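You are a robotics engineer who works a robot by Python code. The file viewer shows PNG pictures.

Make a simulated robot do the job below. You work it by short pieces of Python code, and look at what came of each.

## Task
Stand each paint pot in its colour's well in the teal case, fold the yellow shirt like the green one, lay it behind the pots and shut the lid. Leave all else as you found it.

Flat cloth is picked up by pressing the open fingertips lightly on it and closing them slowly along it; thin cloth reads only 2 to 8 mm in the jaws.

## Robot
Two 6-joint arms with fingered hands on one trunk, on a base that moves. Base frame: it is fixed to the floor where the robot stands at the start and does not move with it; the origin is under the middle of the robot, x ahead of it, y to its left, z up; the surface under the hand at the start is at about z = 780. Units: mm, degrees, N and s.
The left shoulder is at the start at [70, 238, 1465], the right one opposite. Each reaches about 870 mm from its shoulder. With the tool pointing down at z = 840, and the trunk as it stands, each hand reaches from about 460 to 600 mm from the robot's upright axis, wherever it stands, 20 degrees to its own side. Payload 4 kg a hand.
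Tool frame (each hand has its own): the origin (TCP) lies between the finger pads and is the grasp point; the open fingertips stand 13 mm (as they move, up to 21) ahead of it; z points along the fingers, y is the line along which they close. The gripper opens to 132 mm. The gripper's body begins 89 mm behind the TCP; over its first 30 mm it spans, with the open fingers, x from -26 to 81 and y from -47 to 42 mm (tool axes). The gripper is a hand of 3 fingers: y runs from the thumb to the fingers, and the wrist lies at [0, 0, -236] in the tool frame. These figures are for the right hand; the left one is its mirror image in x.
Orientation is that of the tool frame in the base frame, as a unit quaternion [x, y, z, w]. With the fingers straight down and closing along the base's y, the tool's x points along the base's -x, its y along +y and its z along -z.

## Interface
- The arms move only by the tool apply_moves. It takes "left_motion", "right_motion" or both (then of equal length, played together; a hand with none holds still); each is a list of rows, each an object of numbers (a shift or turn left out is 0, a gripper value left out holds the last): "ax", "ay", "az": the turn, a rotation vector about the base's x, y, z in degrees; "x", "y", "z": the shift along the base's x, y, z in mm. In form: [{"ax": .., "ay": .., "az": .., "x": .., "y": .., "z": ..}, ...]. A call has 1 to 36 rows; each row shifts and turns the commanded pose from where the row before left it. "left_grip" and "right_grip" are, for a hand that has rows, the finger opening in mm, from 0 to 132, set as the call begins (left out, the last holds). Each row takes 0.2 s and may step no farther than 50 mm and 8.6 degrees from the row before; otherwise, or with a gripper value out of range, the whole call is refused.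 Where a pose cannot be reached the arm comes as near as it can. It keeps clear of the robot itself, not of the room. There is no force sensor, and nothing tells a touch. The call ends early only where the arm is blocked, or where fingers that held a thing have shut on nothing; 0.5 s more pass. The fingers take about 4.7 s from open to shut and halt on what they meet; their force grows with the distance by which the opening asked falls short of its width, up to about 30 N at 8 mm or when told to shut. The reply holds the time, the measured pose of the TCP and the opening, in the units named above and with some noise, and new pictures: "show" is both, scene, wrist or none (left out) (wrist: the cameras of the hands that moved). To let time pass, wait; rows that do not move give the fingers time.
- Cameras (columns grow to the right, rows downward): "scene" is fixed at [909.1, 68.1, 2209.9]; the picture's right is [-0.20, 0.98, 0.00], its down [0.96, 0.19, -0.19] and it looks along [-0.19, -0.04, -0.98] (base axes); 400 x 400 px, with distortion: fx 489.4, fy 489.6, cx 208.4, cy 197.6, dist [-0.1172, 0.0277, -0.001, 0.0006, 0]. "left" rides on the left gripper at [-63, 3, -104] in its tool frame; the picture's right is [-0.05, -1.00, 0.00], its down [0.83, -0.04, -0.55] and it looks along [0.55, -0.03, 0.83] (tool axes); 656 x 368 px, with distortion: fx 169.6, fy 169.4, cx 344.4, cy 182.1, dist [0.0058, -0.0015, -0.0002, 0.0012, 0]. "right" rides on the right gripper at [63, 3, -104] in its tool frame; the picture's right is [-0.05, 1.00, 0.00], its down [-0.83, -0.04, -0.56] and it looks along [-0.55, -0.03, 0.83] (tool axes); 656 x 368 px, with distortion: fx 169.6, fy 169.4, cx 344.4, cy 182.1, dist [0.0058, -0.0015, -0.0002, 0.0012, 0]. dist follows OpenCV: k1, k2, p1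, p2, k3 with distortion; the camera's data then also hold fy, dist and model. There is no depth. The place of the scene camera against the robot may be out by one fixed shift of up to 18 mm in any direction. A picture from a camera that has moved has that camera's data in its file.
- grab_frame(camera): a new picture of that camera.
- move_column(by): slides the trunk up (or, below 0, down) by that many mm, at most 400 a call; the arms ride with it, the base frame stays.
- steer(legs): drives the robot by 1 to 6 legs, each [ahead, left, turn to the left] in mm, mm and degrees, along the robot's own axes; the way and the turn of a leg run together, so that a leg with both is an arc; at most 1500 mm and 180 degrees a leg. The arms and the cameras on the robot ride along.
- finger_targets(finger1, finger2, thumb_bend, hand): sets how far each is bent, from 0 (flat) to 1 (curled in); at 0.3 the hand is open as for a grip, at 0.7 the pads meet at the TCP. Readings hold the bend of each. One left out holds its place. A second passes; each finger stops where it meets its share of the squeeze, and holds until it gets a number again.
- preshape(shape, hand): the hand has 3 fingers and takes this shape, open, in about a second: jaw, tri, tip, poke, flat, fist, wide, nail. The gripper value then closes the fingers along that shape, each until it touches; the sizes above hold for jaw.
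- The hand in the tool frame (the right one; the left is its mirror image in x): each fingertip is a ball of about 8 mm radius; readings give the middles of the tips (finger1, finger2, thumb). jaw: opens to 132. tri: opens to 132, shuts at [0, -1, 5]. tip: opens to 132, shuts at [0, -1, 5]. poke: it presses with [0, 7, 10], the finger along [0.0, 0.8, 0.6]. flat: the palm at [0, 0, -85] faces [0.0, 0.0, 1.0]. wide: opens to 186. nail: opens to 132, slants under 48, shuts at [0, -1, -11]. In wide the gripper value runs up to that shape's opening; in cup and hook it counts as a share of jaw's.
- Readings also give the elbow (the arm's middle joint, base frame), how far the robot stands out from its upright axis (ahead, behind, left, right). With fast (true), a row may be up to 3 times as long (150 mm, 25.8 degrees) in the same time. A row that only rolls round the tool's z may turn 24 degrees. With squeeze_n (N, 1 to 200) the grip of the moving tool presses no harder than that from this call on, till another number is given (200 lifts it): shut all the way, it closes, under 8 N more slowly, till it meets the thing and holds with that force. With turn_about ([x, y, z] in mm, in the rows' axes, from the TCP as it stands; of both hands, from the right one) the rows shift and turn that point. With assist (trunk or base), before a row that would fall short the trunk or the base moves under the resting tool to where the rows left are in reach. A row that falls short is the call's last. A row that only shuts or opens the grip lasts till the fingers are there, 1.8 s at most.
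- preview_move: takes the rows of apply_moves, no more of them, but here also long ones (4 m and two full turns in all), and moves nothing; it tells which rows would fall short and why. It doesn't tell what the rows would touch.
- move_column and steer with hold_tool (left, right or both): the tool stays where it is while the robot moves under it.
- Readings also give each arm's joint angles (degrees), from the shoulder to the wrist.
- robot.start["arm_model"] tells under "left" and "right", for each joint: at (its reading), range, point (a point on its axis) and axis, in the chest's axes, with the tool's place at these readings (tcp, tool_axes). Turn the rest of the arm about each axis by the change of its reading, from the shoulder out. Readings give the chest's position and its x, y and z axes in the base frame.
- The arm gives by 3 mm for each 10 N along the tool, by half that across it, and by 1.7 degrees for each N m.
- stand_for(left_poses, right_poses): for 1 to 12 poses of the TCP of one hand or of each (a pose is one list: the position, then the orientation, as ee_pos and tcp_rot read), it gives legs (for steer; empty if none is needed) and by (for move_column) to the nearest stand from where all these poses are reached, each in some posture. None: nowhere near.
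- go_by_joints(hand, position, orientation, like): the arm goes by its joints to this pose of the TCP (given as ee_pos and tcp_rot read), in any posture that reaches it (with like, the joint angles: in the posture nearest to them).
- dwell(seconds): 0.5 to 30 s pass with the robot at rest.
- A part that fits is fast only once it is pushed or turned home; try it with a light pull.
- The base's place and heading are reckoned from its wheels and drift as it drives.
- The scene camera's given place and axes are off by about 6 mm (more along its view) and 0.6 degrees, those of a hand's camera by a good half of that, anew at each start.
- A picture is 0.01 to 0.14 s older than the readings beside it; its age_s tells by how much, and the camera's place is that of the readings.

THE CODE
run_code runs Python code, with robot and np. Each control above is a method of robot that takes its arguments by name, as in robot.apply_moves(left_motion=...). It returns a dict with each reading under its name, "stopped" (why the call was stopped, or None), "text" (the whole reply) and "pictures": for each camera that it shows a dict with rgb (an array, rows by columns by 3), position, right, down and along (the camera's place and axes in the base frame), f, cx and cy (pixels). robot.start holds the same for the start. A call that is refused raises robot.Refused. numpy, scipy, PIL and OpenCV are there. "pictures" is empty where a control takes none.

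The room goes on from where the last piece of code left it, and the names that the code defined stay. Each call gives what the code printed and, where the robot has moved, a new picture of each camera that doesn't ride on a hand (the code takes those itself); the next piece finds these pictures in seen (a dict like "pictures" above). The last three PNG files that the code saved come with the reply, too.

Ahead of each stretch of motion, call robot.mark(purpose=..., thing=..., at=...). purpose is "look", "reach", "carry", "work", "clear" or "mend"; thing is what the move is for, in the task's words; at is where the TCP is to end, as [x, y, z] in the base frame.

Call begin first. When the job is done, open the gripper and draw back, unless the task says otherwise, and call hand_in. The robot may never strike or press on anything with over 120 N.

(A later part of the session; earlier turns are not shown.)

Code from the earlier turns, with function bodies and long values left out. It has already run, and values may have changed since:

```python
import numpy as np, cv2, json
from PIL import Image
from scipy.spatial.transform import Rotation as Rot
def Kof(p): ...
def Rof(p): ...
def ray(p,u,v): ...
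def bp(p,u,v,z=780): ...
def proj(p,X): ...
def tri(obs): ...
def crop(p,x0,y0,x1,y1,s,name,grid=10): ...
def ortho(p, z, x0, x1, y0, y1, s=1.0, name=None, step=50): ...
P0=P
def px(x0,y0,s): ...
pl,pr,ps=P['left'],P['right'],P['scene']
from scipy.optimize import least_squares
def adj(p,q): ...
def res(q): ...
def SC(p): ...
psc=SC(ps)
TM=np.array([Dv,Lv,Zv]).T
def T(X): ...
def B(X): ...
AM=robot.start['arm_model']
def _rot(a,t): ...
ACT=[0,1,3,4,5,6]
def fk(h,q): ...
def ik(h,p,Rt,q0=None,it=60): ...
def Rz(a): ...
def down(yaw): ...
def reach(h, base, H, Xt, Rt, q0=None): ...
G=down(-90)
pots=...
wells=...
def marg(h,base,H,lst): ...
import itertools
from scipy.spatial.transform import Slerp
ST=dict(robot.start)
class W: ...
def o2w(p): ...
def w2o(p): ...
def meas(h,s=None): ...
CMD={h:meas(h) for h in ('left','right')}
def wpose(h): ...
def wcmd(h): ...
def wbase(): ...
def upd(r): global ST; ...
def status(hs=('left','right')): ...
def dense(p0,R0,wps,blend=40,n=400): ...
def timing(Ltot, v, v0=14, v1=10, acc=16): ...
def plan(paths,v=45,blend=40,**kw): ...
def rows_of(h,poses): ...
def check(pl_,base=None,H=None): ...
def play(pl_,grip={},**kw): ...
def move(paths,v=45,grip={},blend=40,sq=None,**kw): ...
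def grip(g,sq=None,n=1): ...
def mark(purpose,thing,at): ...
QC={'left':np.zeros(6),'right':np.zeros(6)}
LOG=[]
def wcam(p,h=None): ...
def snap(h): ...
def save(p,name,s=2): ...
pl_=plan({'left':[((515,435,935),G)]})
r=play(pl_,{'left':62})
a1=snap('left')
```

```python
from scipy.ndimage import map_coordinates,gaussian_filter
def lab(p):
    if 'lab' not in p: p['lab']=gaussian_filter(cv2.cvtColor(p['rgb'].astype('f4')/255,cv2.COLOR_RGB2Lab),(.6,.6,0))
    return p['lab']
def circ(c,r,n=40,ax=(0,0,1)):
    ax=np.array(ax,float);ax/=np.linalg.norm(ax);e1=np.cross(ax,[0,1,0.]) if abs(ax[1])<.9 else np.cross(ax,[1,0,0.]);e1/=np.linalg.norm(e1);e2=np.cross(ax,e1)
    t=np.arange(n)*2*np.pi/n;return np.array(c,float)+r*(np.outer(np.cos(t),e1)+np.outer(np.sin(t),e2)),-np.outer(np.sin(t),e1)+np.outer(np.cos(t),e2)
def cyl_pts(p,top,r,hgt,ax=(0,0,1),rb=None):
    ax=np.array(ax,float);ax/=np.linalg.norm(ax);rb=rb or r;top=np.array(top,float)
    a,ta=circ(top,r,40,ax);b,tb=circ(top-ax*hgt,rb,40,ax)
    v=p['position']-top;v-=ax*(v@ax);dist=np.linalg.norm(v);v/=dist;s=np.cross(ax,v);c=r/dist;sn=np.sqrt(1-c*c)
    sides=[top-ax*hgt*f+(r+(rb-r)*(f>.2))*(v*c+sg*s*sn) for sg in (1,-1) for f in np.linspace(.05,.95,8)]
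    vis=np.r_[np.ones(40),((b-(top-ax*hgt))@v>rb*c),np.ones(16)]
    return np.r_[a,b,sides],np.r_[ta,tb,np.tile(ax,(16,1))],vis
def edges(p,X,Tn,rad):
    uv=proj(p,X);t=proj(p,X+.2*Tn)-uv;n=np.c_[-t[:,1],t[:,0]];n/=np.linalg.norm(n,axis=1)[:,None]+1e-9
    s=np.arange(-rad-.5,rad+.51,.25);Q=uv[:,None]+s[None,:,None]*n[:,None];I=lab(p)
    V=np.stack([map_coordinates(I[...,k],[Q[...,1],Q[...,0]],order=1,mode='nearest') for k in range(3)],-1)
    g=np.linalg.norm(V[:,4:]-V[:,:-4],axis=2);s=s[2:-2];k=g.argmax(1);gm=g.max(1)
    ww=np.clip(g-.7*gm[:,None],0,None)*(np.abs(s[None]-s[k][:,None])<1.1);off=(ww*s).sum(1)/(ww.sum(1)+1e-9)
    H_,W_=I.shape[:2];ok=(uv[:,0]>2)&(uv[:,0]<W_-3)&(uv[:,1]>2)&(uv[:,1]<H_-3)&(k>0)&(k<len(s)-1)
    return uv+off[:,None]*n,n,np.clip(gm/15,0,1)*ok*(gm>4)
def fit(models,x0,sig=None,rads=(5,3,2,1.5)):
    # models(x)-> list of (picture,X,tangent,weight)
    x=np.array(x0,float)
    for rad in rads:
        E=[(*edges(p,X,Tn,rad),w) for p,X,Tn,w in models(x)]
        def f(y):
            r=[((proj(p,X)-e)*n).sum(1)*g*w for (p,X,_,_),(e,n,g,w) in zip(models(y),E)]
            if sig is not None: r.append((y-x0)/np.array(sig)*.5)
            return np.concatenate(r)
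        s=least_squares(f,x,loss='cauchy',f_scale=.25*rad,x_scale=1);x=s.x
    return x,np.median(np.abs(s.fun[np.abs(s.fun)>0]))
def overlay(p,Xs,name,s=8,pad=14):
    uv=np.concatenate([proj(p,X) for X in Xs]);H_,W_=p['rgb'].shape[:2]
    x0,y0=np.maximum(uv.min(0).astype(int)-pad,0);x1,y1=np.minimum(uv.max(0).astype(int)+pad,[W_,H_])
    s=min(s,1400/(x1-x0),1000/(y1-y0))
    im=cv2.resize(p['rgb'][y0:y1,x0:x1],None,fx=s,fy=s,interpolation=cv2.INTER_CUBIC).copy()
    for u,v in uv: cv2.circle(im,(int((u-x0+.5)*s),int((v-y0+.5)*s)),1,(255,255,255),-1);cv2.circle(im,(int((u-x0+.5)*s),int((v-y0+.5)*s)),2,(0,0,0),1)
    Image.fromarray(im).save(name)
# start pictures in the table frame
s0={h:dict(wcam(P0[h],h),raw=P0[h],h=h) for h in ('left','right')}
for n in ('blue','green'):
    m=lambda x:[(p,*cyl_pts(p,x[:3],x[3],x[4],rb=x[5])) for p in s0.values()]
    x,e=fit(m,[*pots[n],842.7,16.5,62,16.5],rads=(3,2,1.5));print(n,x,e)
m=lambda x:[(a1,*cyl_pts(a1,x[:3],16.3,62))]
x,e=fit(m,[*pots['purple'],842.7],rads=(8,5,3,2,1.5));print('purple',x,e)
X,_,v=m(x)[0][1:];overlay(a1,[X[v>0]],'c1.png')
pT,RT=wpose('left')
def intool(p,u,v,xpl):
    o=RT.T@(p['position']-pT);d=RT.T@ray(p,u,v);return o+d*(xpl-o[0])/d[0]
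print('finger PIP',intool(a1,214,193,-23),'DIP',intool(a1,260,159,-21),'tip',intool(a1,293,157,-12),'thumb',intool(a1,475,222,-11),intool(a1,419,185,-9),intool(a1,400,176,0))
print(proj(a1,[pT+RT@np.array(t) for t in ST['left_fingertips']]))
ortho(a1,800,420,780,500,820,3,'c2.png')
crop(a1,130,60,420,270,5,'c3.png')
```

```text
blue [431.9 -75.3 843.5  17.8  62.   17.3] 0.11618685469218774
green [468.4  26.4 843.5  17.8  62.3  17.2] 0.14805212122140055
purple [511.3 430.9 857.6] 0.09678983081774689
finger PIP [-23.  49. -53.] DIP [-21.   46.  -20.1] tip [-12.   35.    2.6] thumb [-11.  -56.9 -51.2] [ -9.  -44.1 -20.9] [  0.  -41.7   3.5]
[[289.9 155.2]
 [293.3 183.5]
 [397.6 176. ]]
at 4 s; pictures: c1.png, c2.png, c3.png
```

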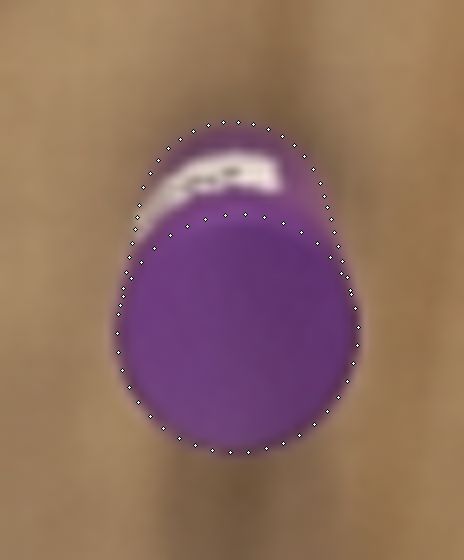

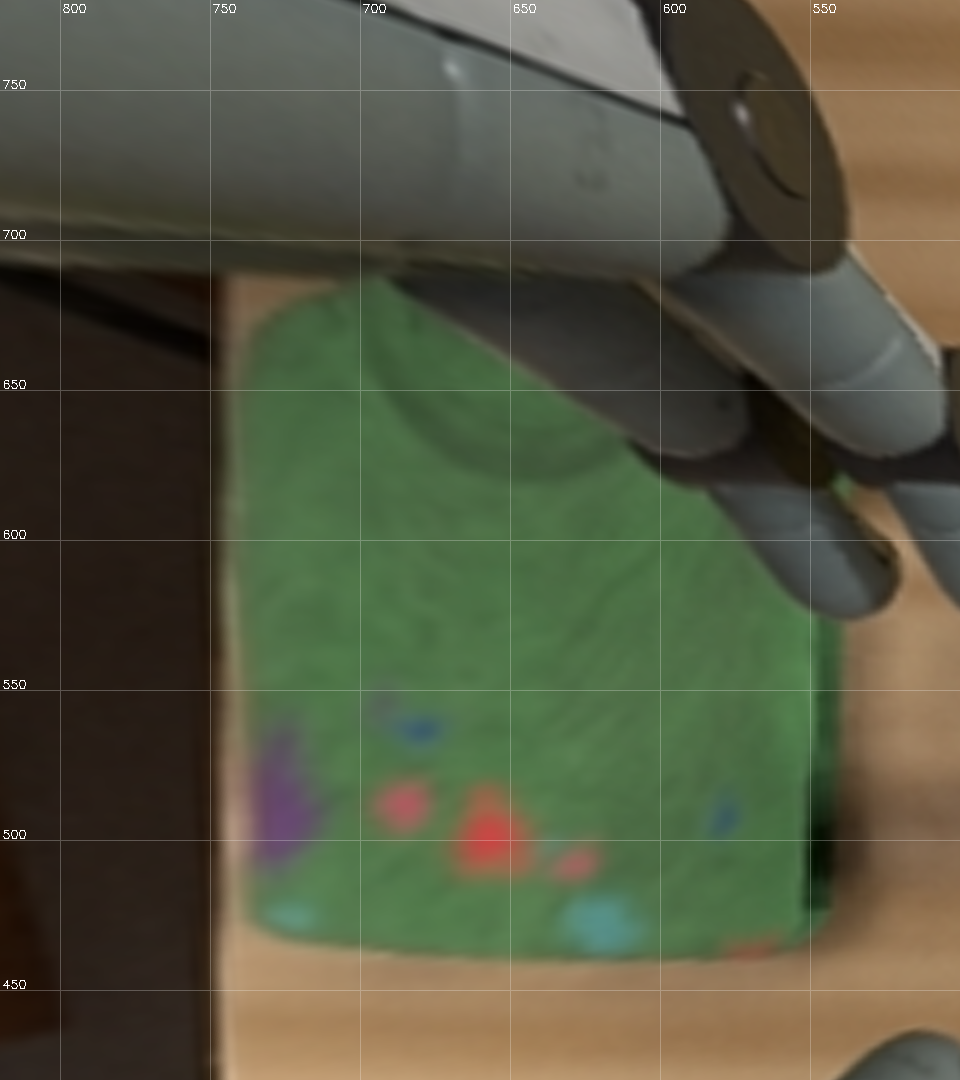

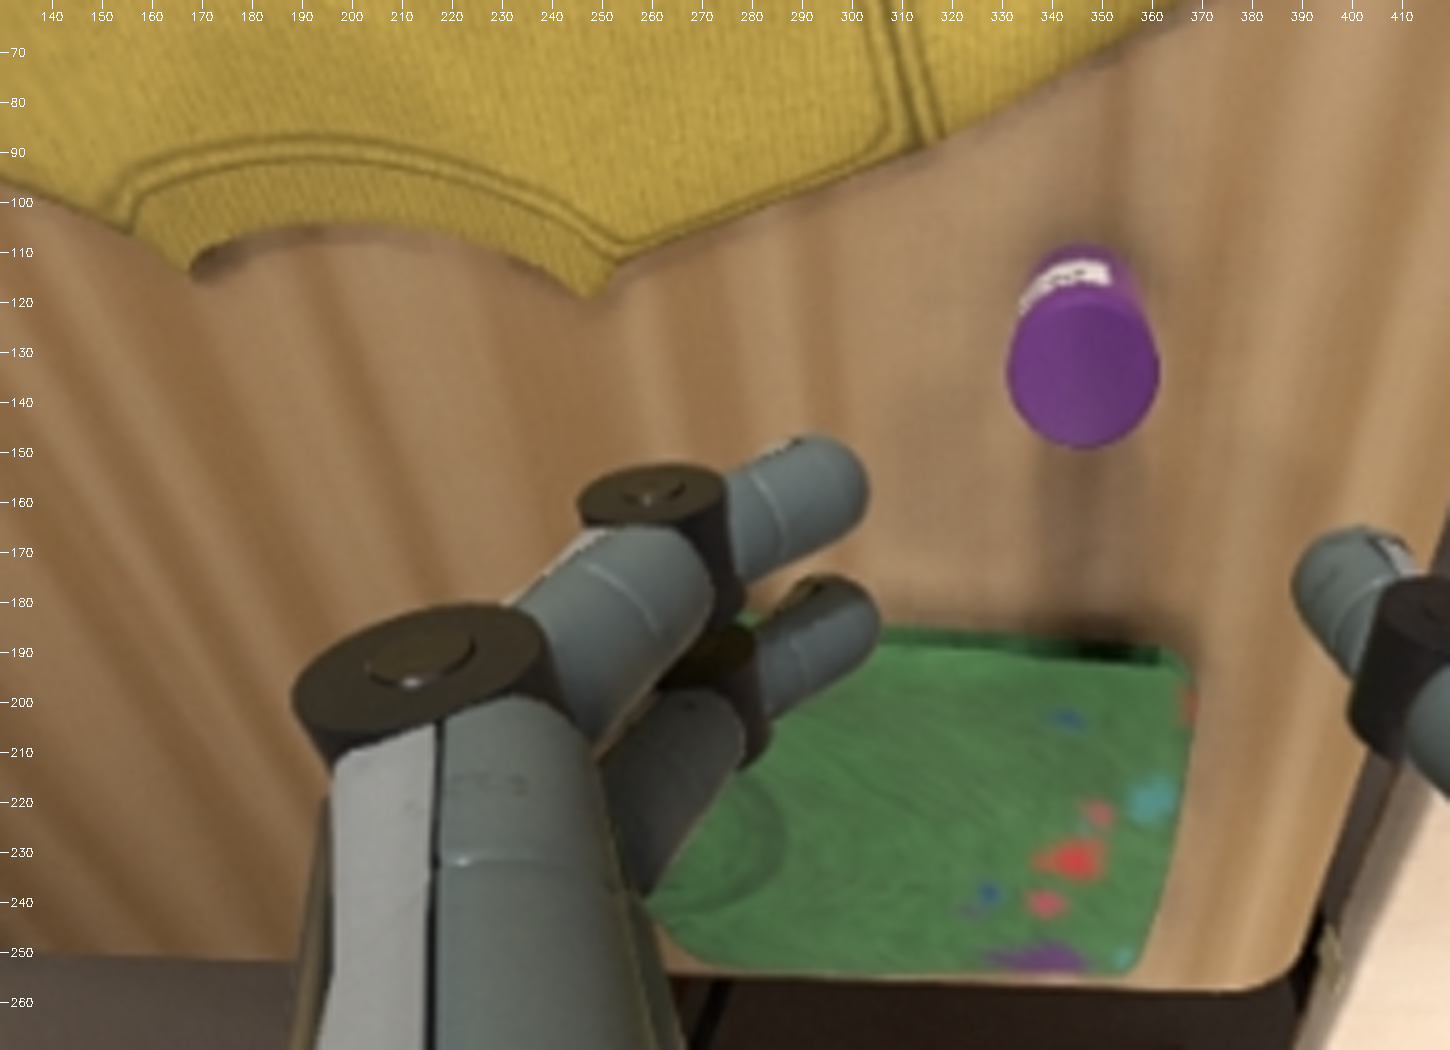

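```python
m=lambda x:[(a1,*cyl_pts(a1,[x[0],x[1],843],x[2],62,rb=x[3]))]
xp,e=fit(m,[*pots['purple'],17.7,17.3],rads=(8,5,3,2,1.5));print('purple',xp,e)
WN=['purple','blue','green','yellow','orange','pink']
def wellc(x,i):
    a=np.radians(x[3]);return np.array([x[0],x[1],x[2]])+(i-2.5)*x[4]*np.array([-np.sin(a),np.cos(a),0])
def wellm(p,x,ri,ro,idx=range(6)):
    A=[circ(wellc(x,i),r,24) for i in idx for r in (ri,ro)];X=np.concatenate([a[0] for a in A]);return p,X,np.concatenate([a[1] for a in A]),np.ones(len(X))
xw,e=fit(lambda x:[wellm(p,x,x[5],x[6],range(5)) for p in s0.values()],[557,-286.6,808.4,0,50,19,24.5],rads=(1.5,1.2,1.2));print(np.round(xw,2).tolist(),e)
overlay(s0['right'],[wellm(s0['right'],xw,xw[5],xw[6])[1]],'c1.png',10)
overlay(s0['left'],[wellm(s0['left'],xw,xw[5],xw[6])[1]],'c2.png',10)
```

```text
purple [510.9 435.3  17.8  13.2] 0.13681758244726247
[556.64, -286.41, 808.68, -0.07, 49.89, 18.15, 24.13] 0.14934084010483473
at 4 s; pictures: c1.png, c2.png
```

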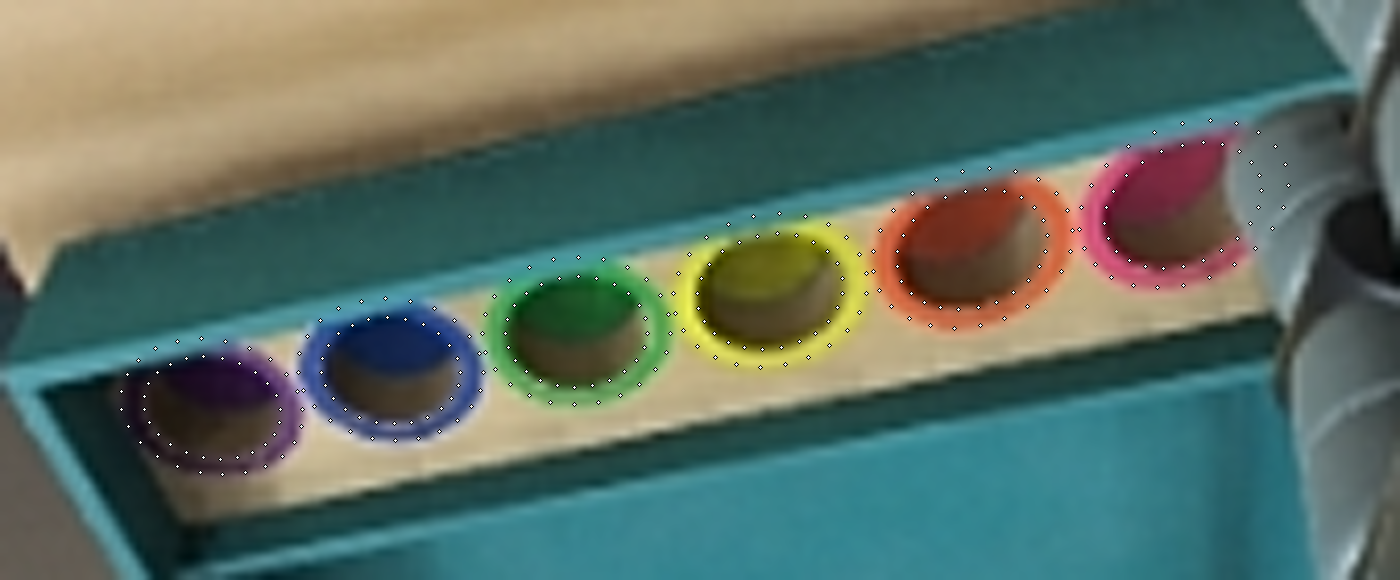

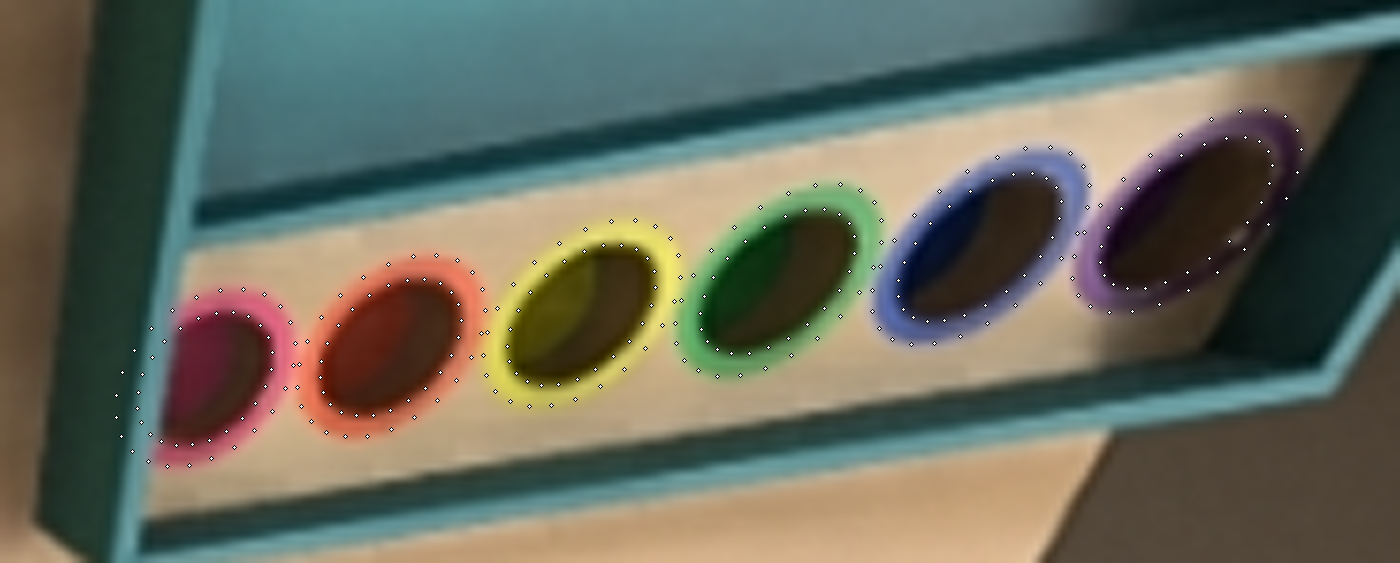

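```python
mark('reach','purple paint pot',(513.3,435.8,839))
move({'left':[((513.3,435.8,875),G),((513.3,435.8,839),G)]},v=30)
a2=snap('left');status(['left'])
r=grip({'left':0},sq=12);status(['left']);print(r['left_fingertips'],r['left_bend'])
a3=snap('left')
Image.fromarray(np.vstack([cv2.resize(a['rgb'][90:270,200:500],None,fx=3,fy=3,interpolation=cv2.INTER_CUBIC) for a in (a2,a3)])).save('c1.png')
```

```text
t 5.1 base [  0.   -0.8 -12.1] chest 1464.9
  left [512.1 435.9 839.2] err [-1.2  0.1  0.2] [ 0.   0.3 -0. ] w 61.6 q [9.5, 34.0, 0.0, 54.3, 35.9, -70.1, -8.1]
t 7.2 base [  0.   -0.8 -12.1] chest 1464.9
  left [512.  435.9 839.5] err [-1.3  0.1  0.5] [ 0.   0.3 -0. ] w 28.3 q [9.4, 34.0, 0.0, 54.5, 35.9, -70.1, -8.0]
[[-12.1, 23.9, 6.2], [11.6, 23.3, 5.4], [0.3, -22.6, 3.4]] [0.6, 0.61, 0.62]
at 7 s; pictures: scene, c1.png
```

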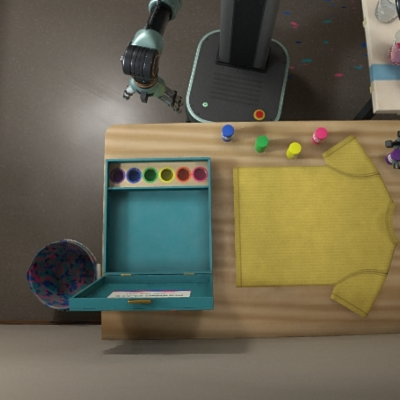

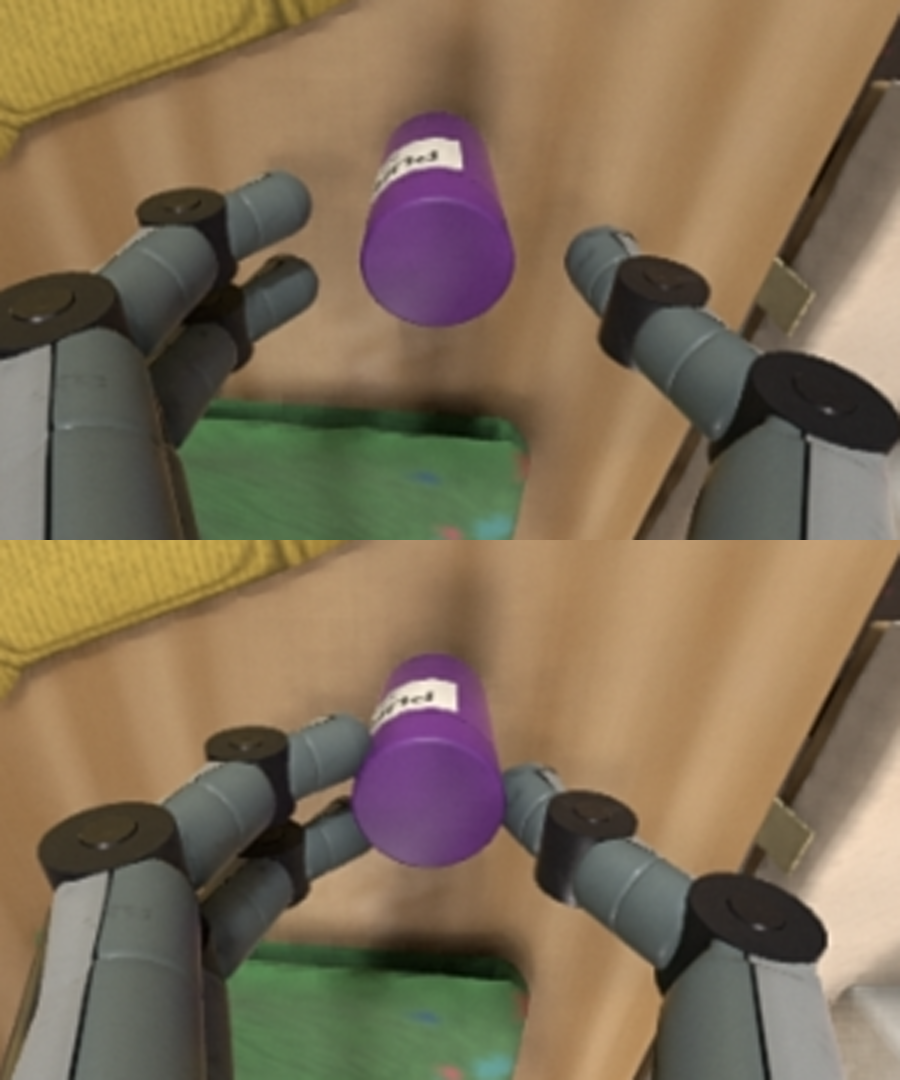

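```python
def axof(x): return np.array([np.tan(np.radians(x[3])),np.tan(np.radians(x[4])),1])
for a in (a2,a3):
    m=lambda x:[(a,*cyl_pts(a,x[:3],x[5],x[6],axof(x),rb=x[7]))]
    x,e=fit(m,[511,435.8,843,0,0,17.5,62,17],sig=[9,9,.3,9,.3,9,9,9],rads=(5,3,2,1.5));print(np.round(x,2).tolist(),e)
    X,_,v=m(x)[0][1:];overlay(a,[X[v>0]],'c1.png' if a is a2 else 'c2.png')
def Rd(t): return Rot.from_euler('x',t,degrees=True).as_matrix()   # about table depth axis
def tilt(th,yaw=0): return Rz(yaw)@Rd(-th)@G     # th>0: fingers point to the right (-l)
print(tilt(60)[:,2],tilt(60)[:,0])
out=[]
O=np.array([943,-243,830.]);Ro=tilt(62,-7)
for d,l,a,H in itertools.product((180,220,260),(-60,-110,-160),(-45,-55,-65,-75),(1280,1330,1380)):
    b=(d,l,a)
    m1=marg('left',b,H,[(O,Ro),(O+[10,150,40],Ro)])
    if m1<-3: continue
    m2=max(marg('left',b,H2,[((*wells['purple'],z),G) for z in (905,845)]) for H2 in (1465,))
    m3=marg('left',b,H,[((*wells['orange'],z),tilt(62)) for z in (905,835)])
    out.append(np.round([min(m1,m2,m3),m1,m2,m3,d,l,a,H]).tolist())
for o in sorted(out)[::-1][:14]: print(o)
```

```text
[511.0, 435.35, 843.0, 0.2, -0.04, 17.84, 63.34, 17.49] 0.06226398911227717
[512.88, 435.79, 843.0, 1.4, -0.03, 17.91, 62.74, 17.57] 0.06369949870235829
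[ 0.  -0.9 -0.5] [-0.   0.5 -0.9]
[1.0, 20.0, 1.0, 6.0, 220.0, -60.0, -55.0, 1280.0]
[1.0, 1.0, 11.0, 1.0, 220.0, -60.0, -65.0, 1330.0]
[-44.0, 23.0, -44.0, 1.0, 260.0, -110.0, -55.0, 1330.0]
[-47.0, 22.0, -47.0, 10.0, 260.0, -60.0, -55.0, 1330.0]
[-47.0, 13.0, -47.0, 4.0, 260.0, -60.0, -55.0, 1280.0]
[-51.0, 5.0, -44.0, -51.0, 260.0, -110.0, -55.0, 1280.0]
[-75.0, 8.0, -75.0, 7.0, 220.0, -110.0, -45.0, 1280.0]
[-82.0, -1.0, -82.0, 9.0, 220.0, -60.0, -45.0, 1280.0]
[-86.0, 12.0, -33.0, -86.0, 260.0, -160.0, -55.0, 1330.0]
[-103.0, -2.0, -60.0, -103.0, 220.0, -160.0, -45.0, 1280.0]
[-126.0, 18.0, 2.0, -126.0, 220.0, -110.0, -55.0, 1280.0]
[-131.0, 29.0, -131.0, -44.0, 260.0, -160.0, -45.0, 1280.0]
[-131.0, 10.0, -131.0, 3.0, 260.0, -160.0, -45.0, 1330.0]
[-145.0, 32.0, -145.0, 5.0, 260.0, -110.0, -45.0, 1280.0]
at 7 s; pictures: c1.png, c2.png
```

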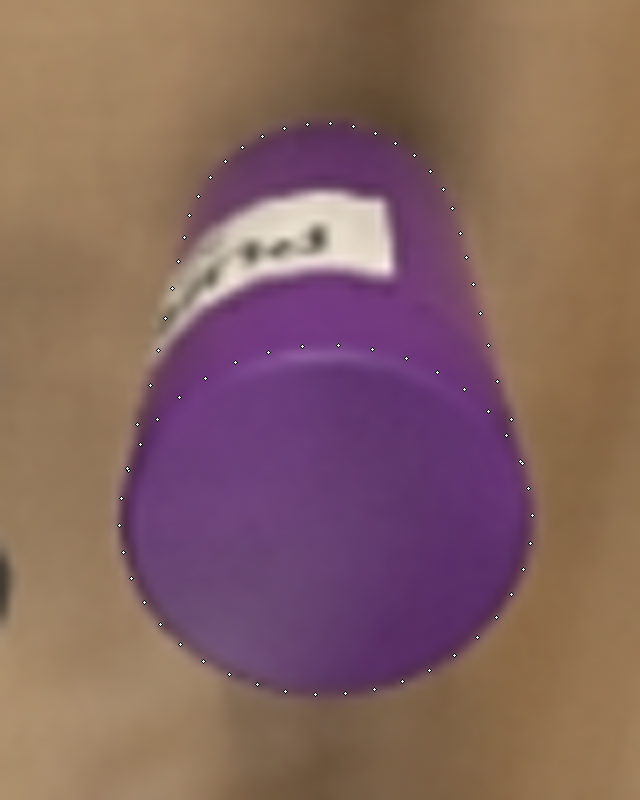

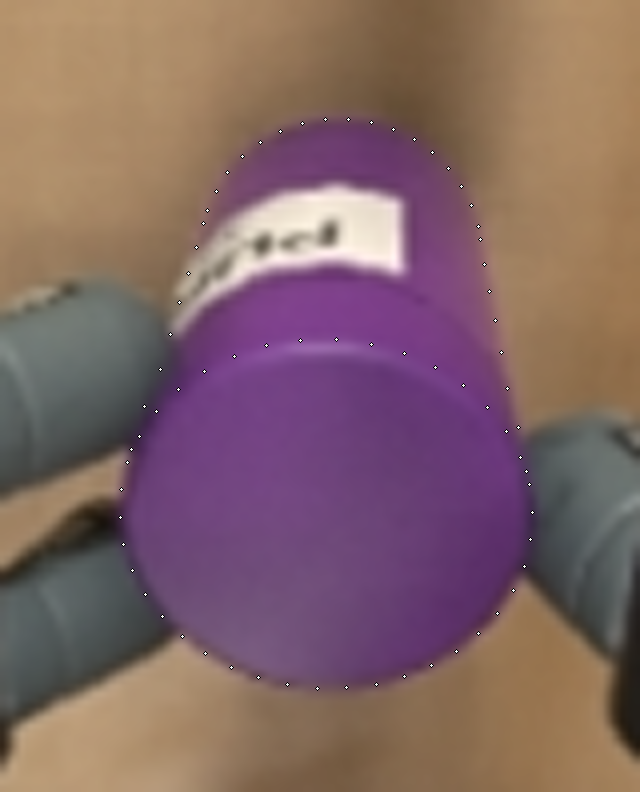

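```python
out=[]
for d,l,a in itertools.product((170,190,210,230),(0,-30,-60,-90),(-50,-56,-62,-68)):
    b=(d,l,a)
    m2=marg('left',b,1465,[((*wells['purple'],z),G) for z in (915,845)])
    if m2<2: continue
    best=(-99,)
    for H in (1220,1260,1300,1340):
        m1=marg('left',b,H,[(O,Ro),(O+[10,150,40],Ro)])
        m3=marg('left',b,H,[((*wells['orange'],z),tilt(62)) for z in (905,835)])
        best=max(best,(min(m1,m3),m1,m3,H))
    out.append(np.round([min(best[0],m2),m2,*best[1:],d,l,a]).tolist())
for o in sorted(out)[::-1][:12]: print(o)
```

```text
[8.0, 8.0, 9.0, 8.0, 1300.0, 210.0, -30.0, -62.0]
[6.0, 14.0, 7.0, 6.0, 1300.0, 210.0, 0.0, -68.0]
[6.0, 6.0, 17.0, 10.0, 1300.0, 230.0, 0.0, -62.0]
[6.0, 6.0, 12.0, 8.0, 1300.0, 230.0, -30.0, -62.0]
[5.0, 10.0, 10.0, 5.0, 1260.0, 190.0, 0.0, -62.0]
[4.0, 12.0, 4.0, 4.0, 1340.0, 230.0, -30.0, -68.0]
[4.0, 8.0, 4.0, 11.0, 1300.0, 210.0, 0.0, -62.0]
[4.0, 5.0, 4.0, 6.0, 1260.0, 190.0, -30.0, -56.0]
[3.0, 3.0, 23.0, 3.0, 1260.0, 210.0, -60.0, -56.0]
[3.0, 3.0, 20.0, 4.0, 1260.0, 210.0, -30.0, -56.0]
[3.0, 3.0, 17.0, 5.0, 1260.0, 210.0, 0.0, -56.0]
[1.0, 11.0, 1.0, 10.0, 1340.0, 230.0, 0.0, -68.0]
at 7 s; pictures: none, as the robot has not moved
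```

```python
def after(base,p,R):
    # pose to take now so that the drive to `base` brings the tool to (p,R)
    b0=wbase();Rr=Rz(b0[2]-base[2]);return Rr@(np.array(p,float)-[base[0],base[1],0])+[b0[0],b0[1],0],Rr@R
def leg_to(b0,b1):
    dl=Rz(b0[2]).T@np.array([b1[0]-b0[0],b1[1]-b0[1],0]);th=np.radians(b1[2]-b0[2])
    V=np.eye(2) if abs(th)<1e-4 else np.array([[np.sin(th),-(1-np.cos(th))],[1-np.cos(th),np.sin(th)]])/th
    u=np.linalg.solve(V,dl[:2]);return [float(round(u[0],1)),float(round(u[1],1)),float(round(np.degrees(th),2))]
def drive(*bs,**kw):
    b=wbase();legs=[]
    for n in bs: legs.append(leg_to(b,n));b=n
    r=upd(robot.steer(legs=legs,**kw))
    for h in CMD: CMD[h]=meas(h)
    print(legs,r['text'][:r['text'].find('time:')]);return r
bC=(210,-30,-62)
p1,R1=after(bC,(*wells['purple'],935),G);print(p1)
pl_=plan({'left':[((513.3,435.8,935),G),(p1,R1)]},blend=45);check(pl_)
mark('carry','purple paint pot',(*wells['purple'],845))
play(pl_);status()
r=drive(bC);status()
a4=snap('left');save(a4,'c1.png')
```

```text
[515.4  18.9 935. ]
left margins [37, 39, 34, 30, 27, 23, 20, 18, 17, 17, 16, 12, 9, 8] q end [ 15.8 -15.4   0.   77.9 -14.8 -94.3  65.2]
time: 10.7
left_ee_pos: [487.9, 174.2, 935.5]
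left_tcp_rot: [0.292, 0.957, 0.0, 0.003]
left_width: 27.7
left_shape: jaw
left_bend: [0.6, 0.61, 0.62]
left_fingertips: [[-12.1, 23.9, 6.2], [11.5, 22.6, 5.1], [0.3, -22.6, 3.4]]
left_joint angles: [12.5, -9.6, 0.0, 84.6, -9.4, -96.8, 57.0]
left_elbow: [168.0, 184.0, 1163.0]
left hand out of reach, approached as far as the arm can: row 12 (row 12: the arm would meet the robot's body; short by 16.0 mm and 2.0 degrees)
right_ee_pos: [446.7, -195.3, 986.3]
right_tcp_rot: [0.0, 1.0, 0.0, -0.001]
right_width: 131.9
right_shape: jaw
right_bend: [0.3, 0.3
Traceback (most recent call last):
  File "code17", line 19, in <module>
    play(pl_);status()
    ~~~~^^^^^
  File "code11", line 69, in play
    raise RuntimeError('stopped')
RuntimeError: stopped
at 11 s; pictures: scene
```

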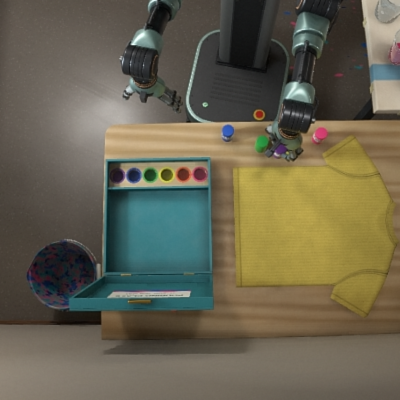

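```python
def pv(h,poses,base=None,H=None):
    H0=ST['chest position'][2];ps_=[]
    for p,R in poses:
        if base is not None: p,R=after(base,p,R)
        ps_.append((np.array(p,float)+[0,0,(H0-H) if H else 0],R))
    return robot.preview_move(**{h+'_motion':rows_of(h,ps_)[0]})
t0=ST['time']
b=wbase();Rb=Rz(b[2])
for q1 in (-10,5,15,25,35,45,55,65):
    res_=[]
    for q4 in (30,60,90):
        lim=None
        for q2 in (0,-4,-7,-10,-13,-16,-19,-22):
            x,R,_,_=fk('left',[q1,q2,0,q4,0,-60,40]);p=Rb@(x+[4,0,1465])+[b[0],b[1],0]
            r=pv('left',[(p,Rb@R)])
            if 'every row is in reach' not in r['text']: break
            lim=q2
        res_.append(lim)
    print(q1,res_)
print(r['text'],r.keys())
```

```text
-10 [-7, -7, -7]
5 [-7, -7, -7]
15 [-7, -7, -4]
25 [-7, -7, 0]
35 [-7, -7, None]
45 [-7, -4, None]
55 [-7, 0, None]
65 [-4, None, None]
left hand would fall short: row 1 (row 1: the arm would meet the robot's body; short by 759.0 mm and 94.0 degrees; another posture of the arm reaches the last pose; with assist the robot looks for a place from which the rows are in reach)
left fingertips at the last pose, as now bent (base frame): [[771.0, 245.0, 1680.0], [773.0, 262.0, 1663.0], [774.0, 224.0, 1637.0]] dict_keys(['stopped', 'text', 'left hand would fall short', 'left fingertips at the last pose, as now bent (base frame)', 'pictures'])
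at 11 s; pictures: scene
```

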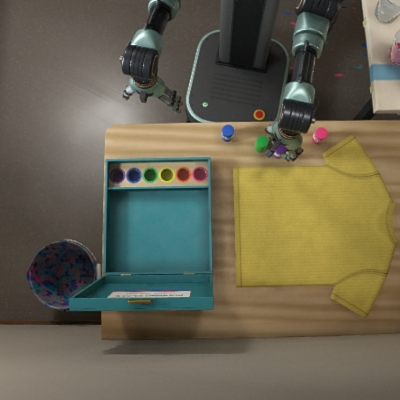

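```python
for q1,q4 in ((30,40),(45,30),(55,30),(65,25),(45,50)):
    lim=None
    for q2 in (0,-4,-7,-9,-11,-13,-16,-19,-22):
        x,R,_,_=fk('left',[q1,q2,0,q4,0,-(q1+q4),40]);p=Rb@(x+[4,0,1465])+[b[0],b[1],0]
        r=pv('left',[(p,Rb@R)])
        if 'every row is in reach' not in r['text']: break
        lim=q2
    print(q1,q4,lim)
for h in AM: AM[h]['range'][1][0]=-9.0
out=[]
for d,l,a in itertools.product((170,190,210,230),(0,-30,-60,-90,-120),(-56,-62,-68,-74,-80)):
    b=(d,l,a)
    m2=marg('left',b,1465,[((*wells['purple'],z),G) for z in (915,845)])
    if m2<0: continue
    best=(-99,)
    for H in (1220,1260,1300,1340):
        m1=marg('left',b,H,[(O,Ro),(O+[10,150,40],Ro)])
        m3=marg('left',b,H,[((*wells['orange'],z),tilt(62)) for z in (905,835)])
        best=max(best,(min(m1,m3),m1,m3,H))
    out.append(np.round([min(best[0],m2),m2,*best[1:],d,l,a]).tolist())
for o in sorted(out)[::-1][:12]: print(o)
```

```text
30 40 -9
45 30 -9
55 30 -9
65 25 -9
45 50 -9
[-3.0, 4.0, -3.0, 4.0, 1340.0, 230.0, 0.0, -74.0]
[-4.0, 2.0, -4.0, -4.0, 1300.0, 190.0, 0.0, -68.0]
[-19.0, 1.0, -19.0, -8.0, 1340.0, 210.0, -30.0, -68.0]
[-53.0, 7.0, -17.0, -53.0, 1340.0, 210.0, 0.0, -74.0]
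[-65.0, 0.0, -65.0, 7.0, 1340.0, 170.0, -60.0, -62.0]
[-72.0, 5.0, -72.0, 2.0, 1340.0, 170.0, 0.0, -68.0]
[-80.0, 3.0, -47.0, -80.0, 1340.0, 190.0, -30.0, -68.0]
[-99.0, 22.0, 170.0, -120.0, -80.0]
[-99.0, 21.0, 190.0, -120.0, -80.0]
[-99.0, 21.0, 170.0, -60.0, -80.0]
[-99.0, 21.0, 170.0, -90.0, -80.0]
[-99.0, 20.0, 190.0, -90.0, -80.0]
at 11 s; pictures: scene
```

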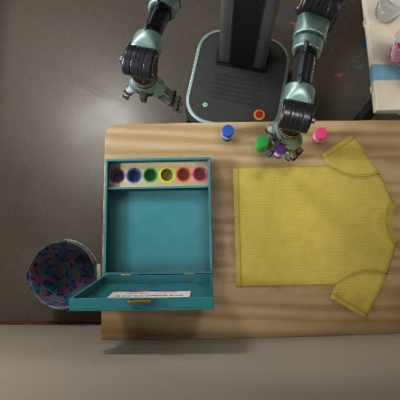

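```python
bC=(155,-81,-62)
print(marg('left',bC,1465,[((*wells['purple'],z),G) for z in (935,845)]))
mark('carry','purple paint pot',(*wells['purple'],845))
r=drive(bC);status()
a4=snap('left');save(a4,'c1.png')
```

```text
3.1859266707920675
STOPPED: stopped in leg 1: the held thing left the tool; the commanded pose is now the measured one
[[177.6, 30.3, -49.9]] 
t 13.6 base [ 87.5 -24.5 -38.1] chest 1464.8
  left [ 581.2 -190.9  935.4] err [0. 0. 0.] [0. 0. 0.] w 0.0 q [12.8, -9.5, 0.0, 84.2, -9.3, -96.7, 57.1]
  right [ 320.5 -456.   985.5] err [0. 0. 0.] [0. 0. 0.] w 131.9 q [6.9, -8.5, 0.0, 101.3, -8.9, -108.1, -91.7]
at 14 s; pictures: scene, c1.png
```

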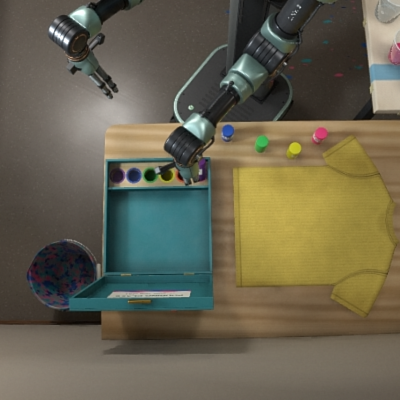

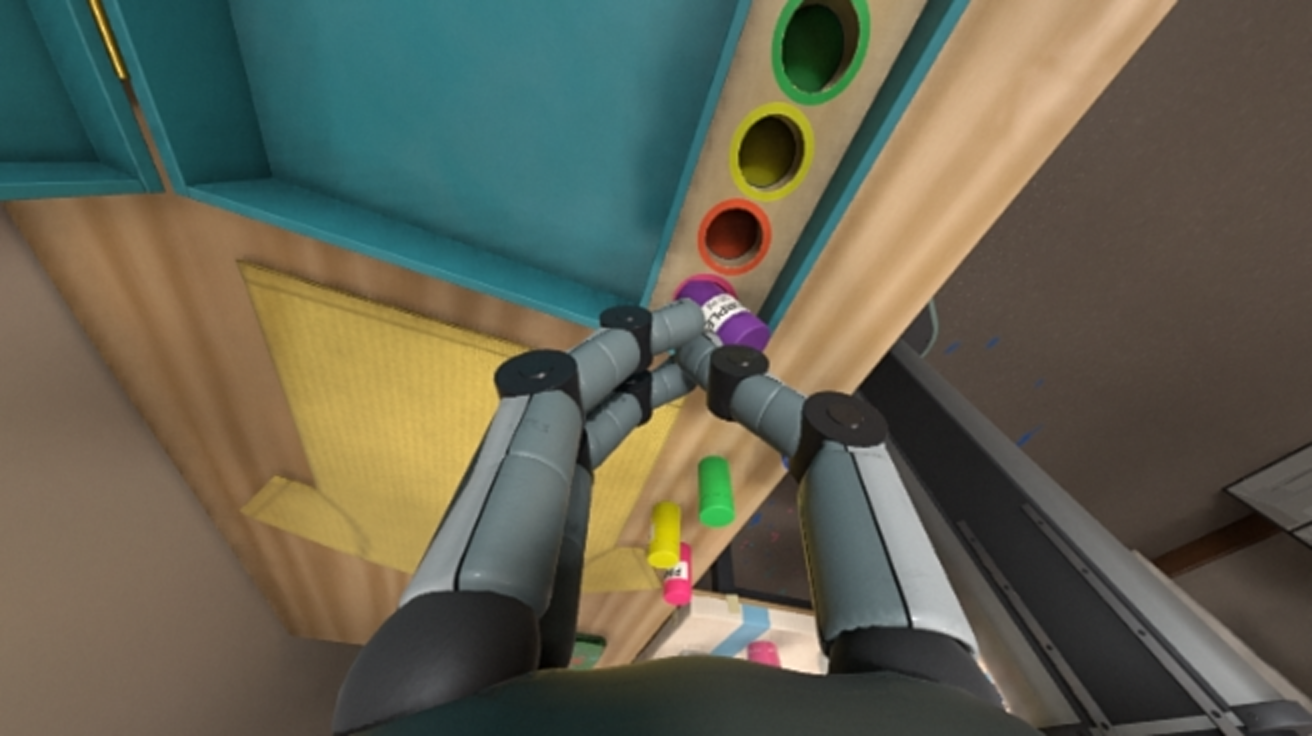

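```python
b4=snap('right');s4=snap('scene')
crop(a4,300,90,430,200,10,'c1.png')
crop(s4,160,140,230,200,14,'c2.png')
save(b4,'c3.png')
print(ST['left_fingertips'],ST['left_bend'])
```

```text
[[-11.7, 3.6, 3.2], [11.5, 3.7, 3.7], [0.3, -1.8, 3.1]] [0.72, 0.72, 0.7]
at 14 s; pictures: c1.png, c2.png, c3.png
```

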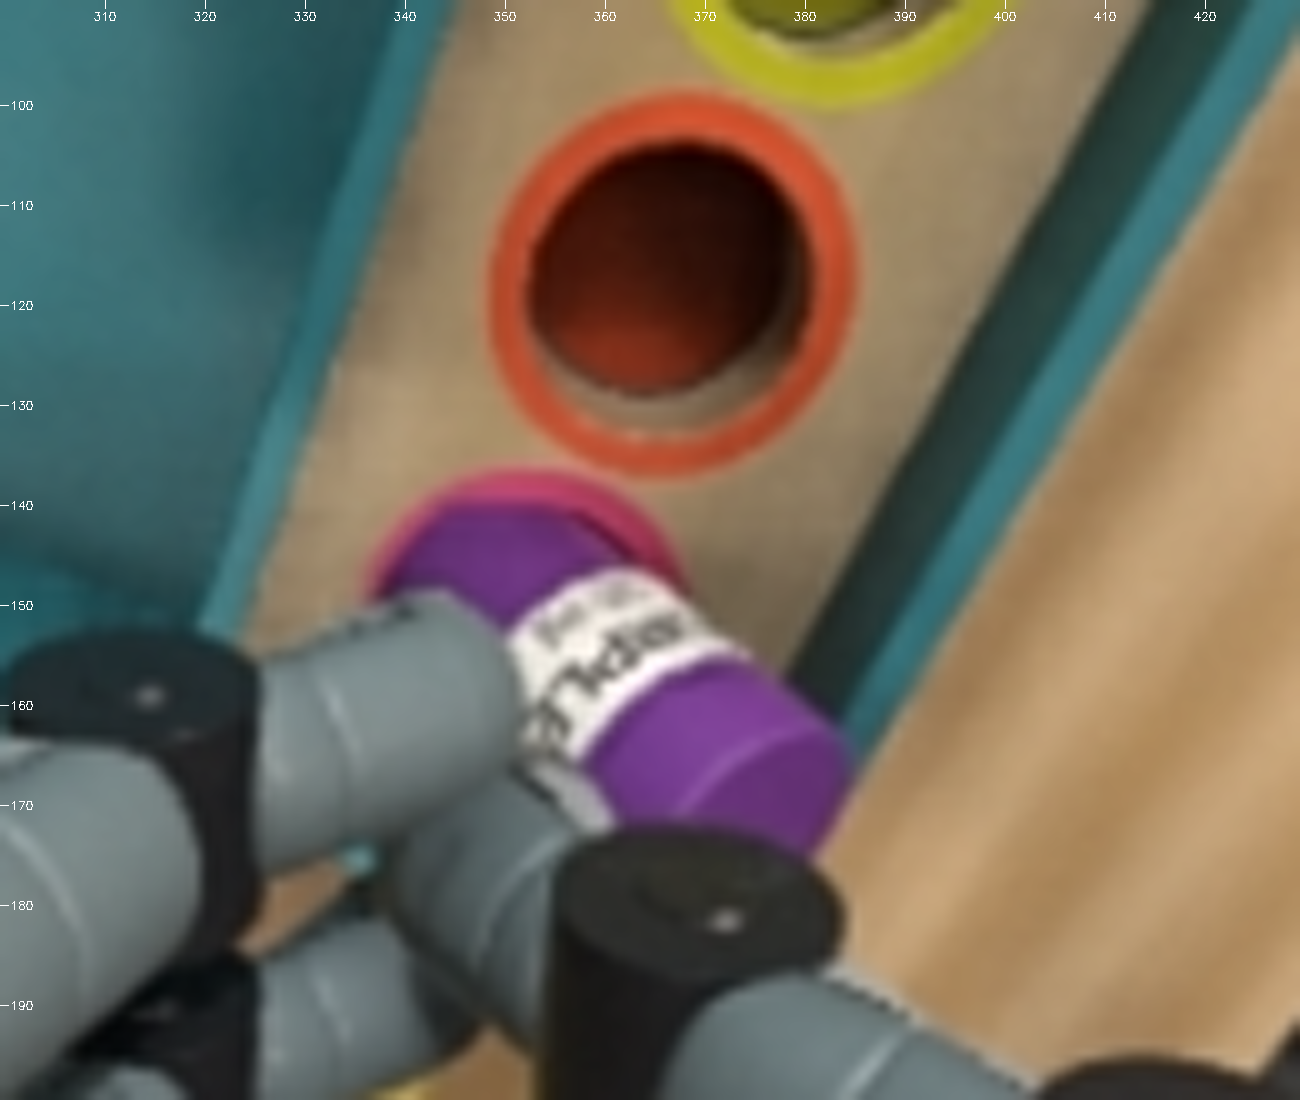

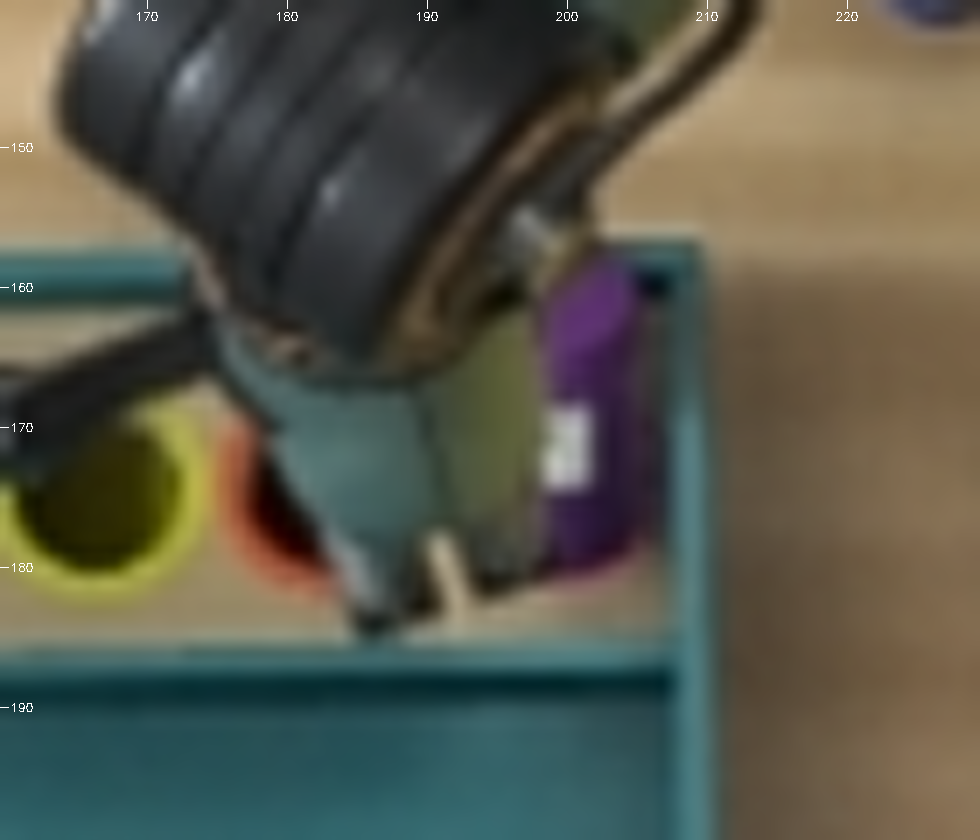

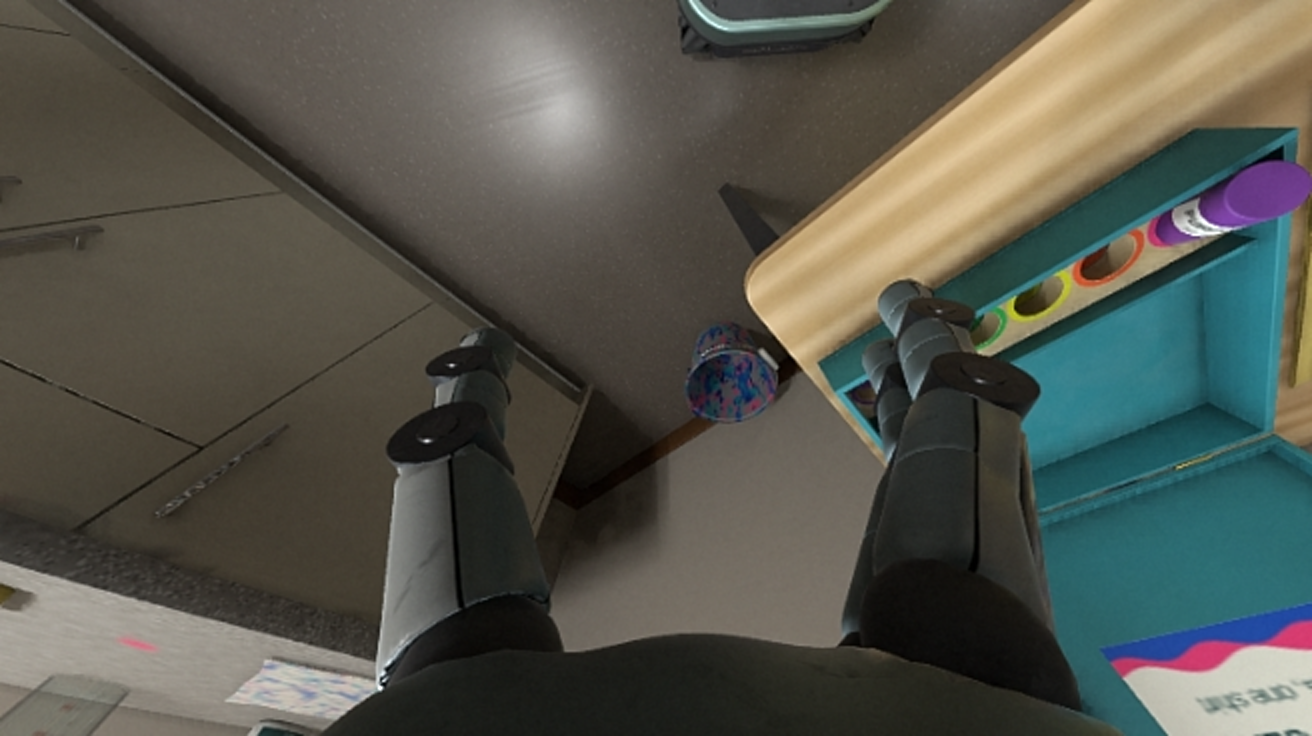

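```python
def recam(p,q,dr=(0,0,0),Wr=None):
    raw=p['raw'];R=Rof(raw);pos=np.array(raw['position'],float)+R@q[:3];R=R@Rot.from_rotvec(np.radians(q[3:])).as_matrix()
    WR,Wt=p.setdefault('W',(W.R.copy(),W.t.copy()))
    pos=WR@pos+Wt;R=WR@R;c=np.array([557,-286.5,0]);Rr=Rz(dr[2]);pos=Rr@(pos-c)+c+[dr[0],dr[1],0];R=Rr@R
    lab(p);o=dict(p);o['position']=pos;o['right'],o['down'],o['along']=R.T;return o
for p in list(s0.values())+[a1,a2,a3,a4,b4]: recam(p,np.zeros(6))
xd,e=fit(lambda x:[wellm(recam(a4,np.zeros(6),x),xw,18.4,24.2,[2,3,4]),wellm(recam(b4,np.zeros(6),x),xw,18.4,24.2,[3,4])],[0,0,0],sig=[20,20,2],rads=(3,2.5,2,1.5));print(xd,e)
def bundle(x):
    ql,qr,w_,dr=x[:6],x[6:12],x[12:19],x[19:22];ms=[]
    cl=recam(s0['left'],ql);cr=recam(s0['right'],qr)
    ms+=[wellm(cl,w_,w_[5],w_[6],range(5)),wellm(cr,w_,w_[5],w_[6],range(5)),wellm(recam(a4,ql,dr),w_,w_[5],w_[6],[2,3,4]),wellm(recam(b4,qr,dr),w_,w_[5],w_[6],[3,4])]
    zt,r,hg,rb=x[22:26]
    for k in range(2):
        for c in (cl,cr): ms.append((c,*cyl_pts(c,[*x[26+2*k:28+2*k],zt],r,hg,rb=rb)))
    for a in (a1,a2):
        c=recam(a,ql);ms.append((c,*cyl_pts(c,[*x[30:32],zt],r,hg,rb=rb)))
    c=recam(a3,ql);pT,RT=a3['tool'];pT=TM.T@pT;RT=TM.T@RT;ctr=pT+RT@[-.1,2.0,5];ax=axof([0,0,0,x[32],x[33]])
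    ms.append((c,*cyl_pts(c,ctr+ax*(zt-ctr[2]),r,hg,ax,rb=rb)))
    return ms
x0=np.r_[np.zeros(12),xw,xd,843.3,17.8,62.5,17.4,431.9,-75.3,468.4,26.4,511.5,435.5,1.3,0]
sg=np.r_[[1.5]*3,[.25]*3,[1.5]*3,[.25]*3,[9]*7,[9]*3,[9]*12]/3
xb,e=fit(bundle,x0,sig=sg,rads=(2,1.5,1.2));print(np.round(xb,2).tolist(),e)
```

```text
[-0.4 -1.3 -0. ] 0.25016928421624995
[-1.27, 0.1, 0.02, 0.04, 0.01, -0.04, 0.14, -0.2, -1.17, 0.03, 0.02, 0.03, 557.02, -285.98, 807.63, -0.08, 50.12, 18.5, 24.22, -1.06, -1.26, -0.06, 843.34, 17.82, 62.29, 17.46, 431.67, -73.86, 468.27, 28.06, 512.23, 435.13, 1.42, 0.24] 0.12404175957809921
at 14 s; pictures: none, as the robot has not moved
```

```python
QC['left'],QC['right']=xb[:6].copy(),xb[6:12].copy();xw=xb[12:19].copy()
wells={n:tuple(wellc(xw,i)[:2]) for i,n in enumerate(WN)};ZW=xw[2]
def relocate(dr):
    c=np.array([557,-286.5,0]);Rr=Rz(dr[2]);W.t=Rr@(W.t-c)+c+[dr[0],dr[1],0];W.R=Rr@W.R
ca,cb=recam(a4,QC['left'],xb[19:22]),recam(b4,QC['right'],xb[19:22]);relocate(xb[19:22])
PR,PH,PB=17.82,62.3,17.46
top0,_=tri([(ca,374,171.5),(cb,634,95.5)]);print(top0,_)
m=lambda x:[(c,*cyl_pts(c,x[:3],PR,PH,axof(x),rb=PB)) for c in (ca,cb)]
xq,e=fit(m,[*top0,-30,0],rads=(5,3,2,1.5));print(xq,e,xq[:3]-axof(xq)/np.linalg.norm(axof(xq))*PH)
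for k,(c,X,_,v) in enumerate(m(xq)): overlay(c,[X[v>0]],'c%d.png'%(k+1),10)
crop(b4,540,290,656,368,8,'c3.png')
```

```text
[ 529.2 -162.2  851.5] [array([0. , 1.1]), array([-2. ,  0.9])]
[ 528.1 -160.2  850.7  -37.5    4.2] 0.2159082410637993 [ 566.  -163.9  801.4]
at 14 s; pictures: c1.png, c2.png, c3.png
```

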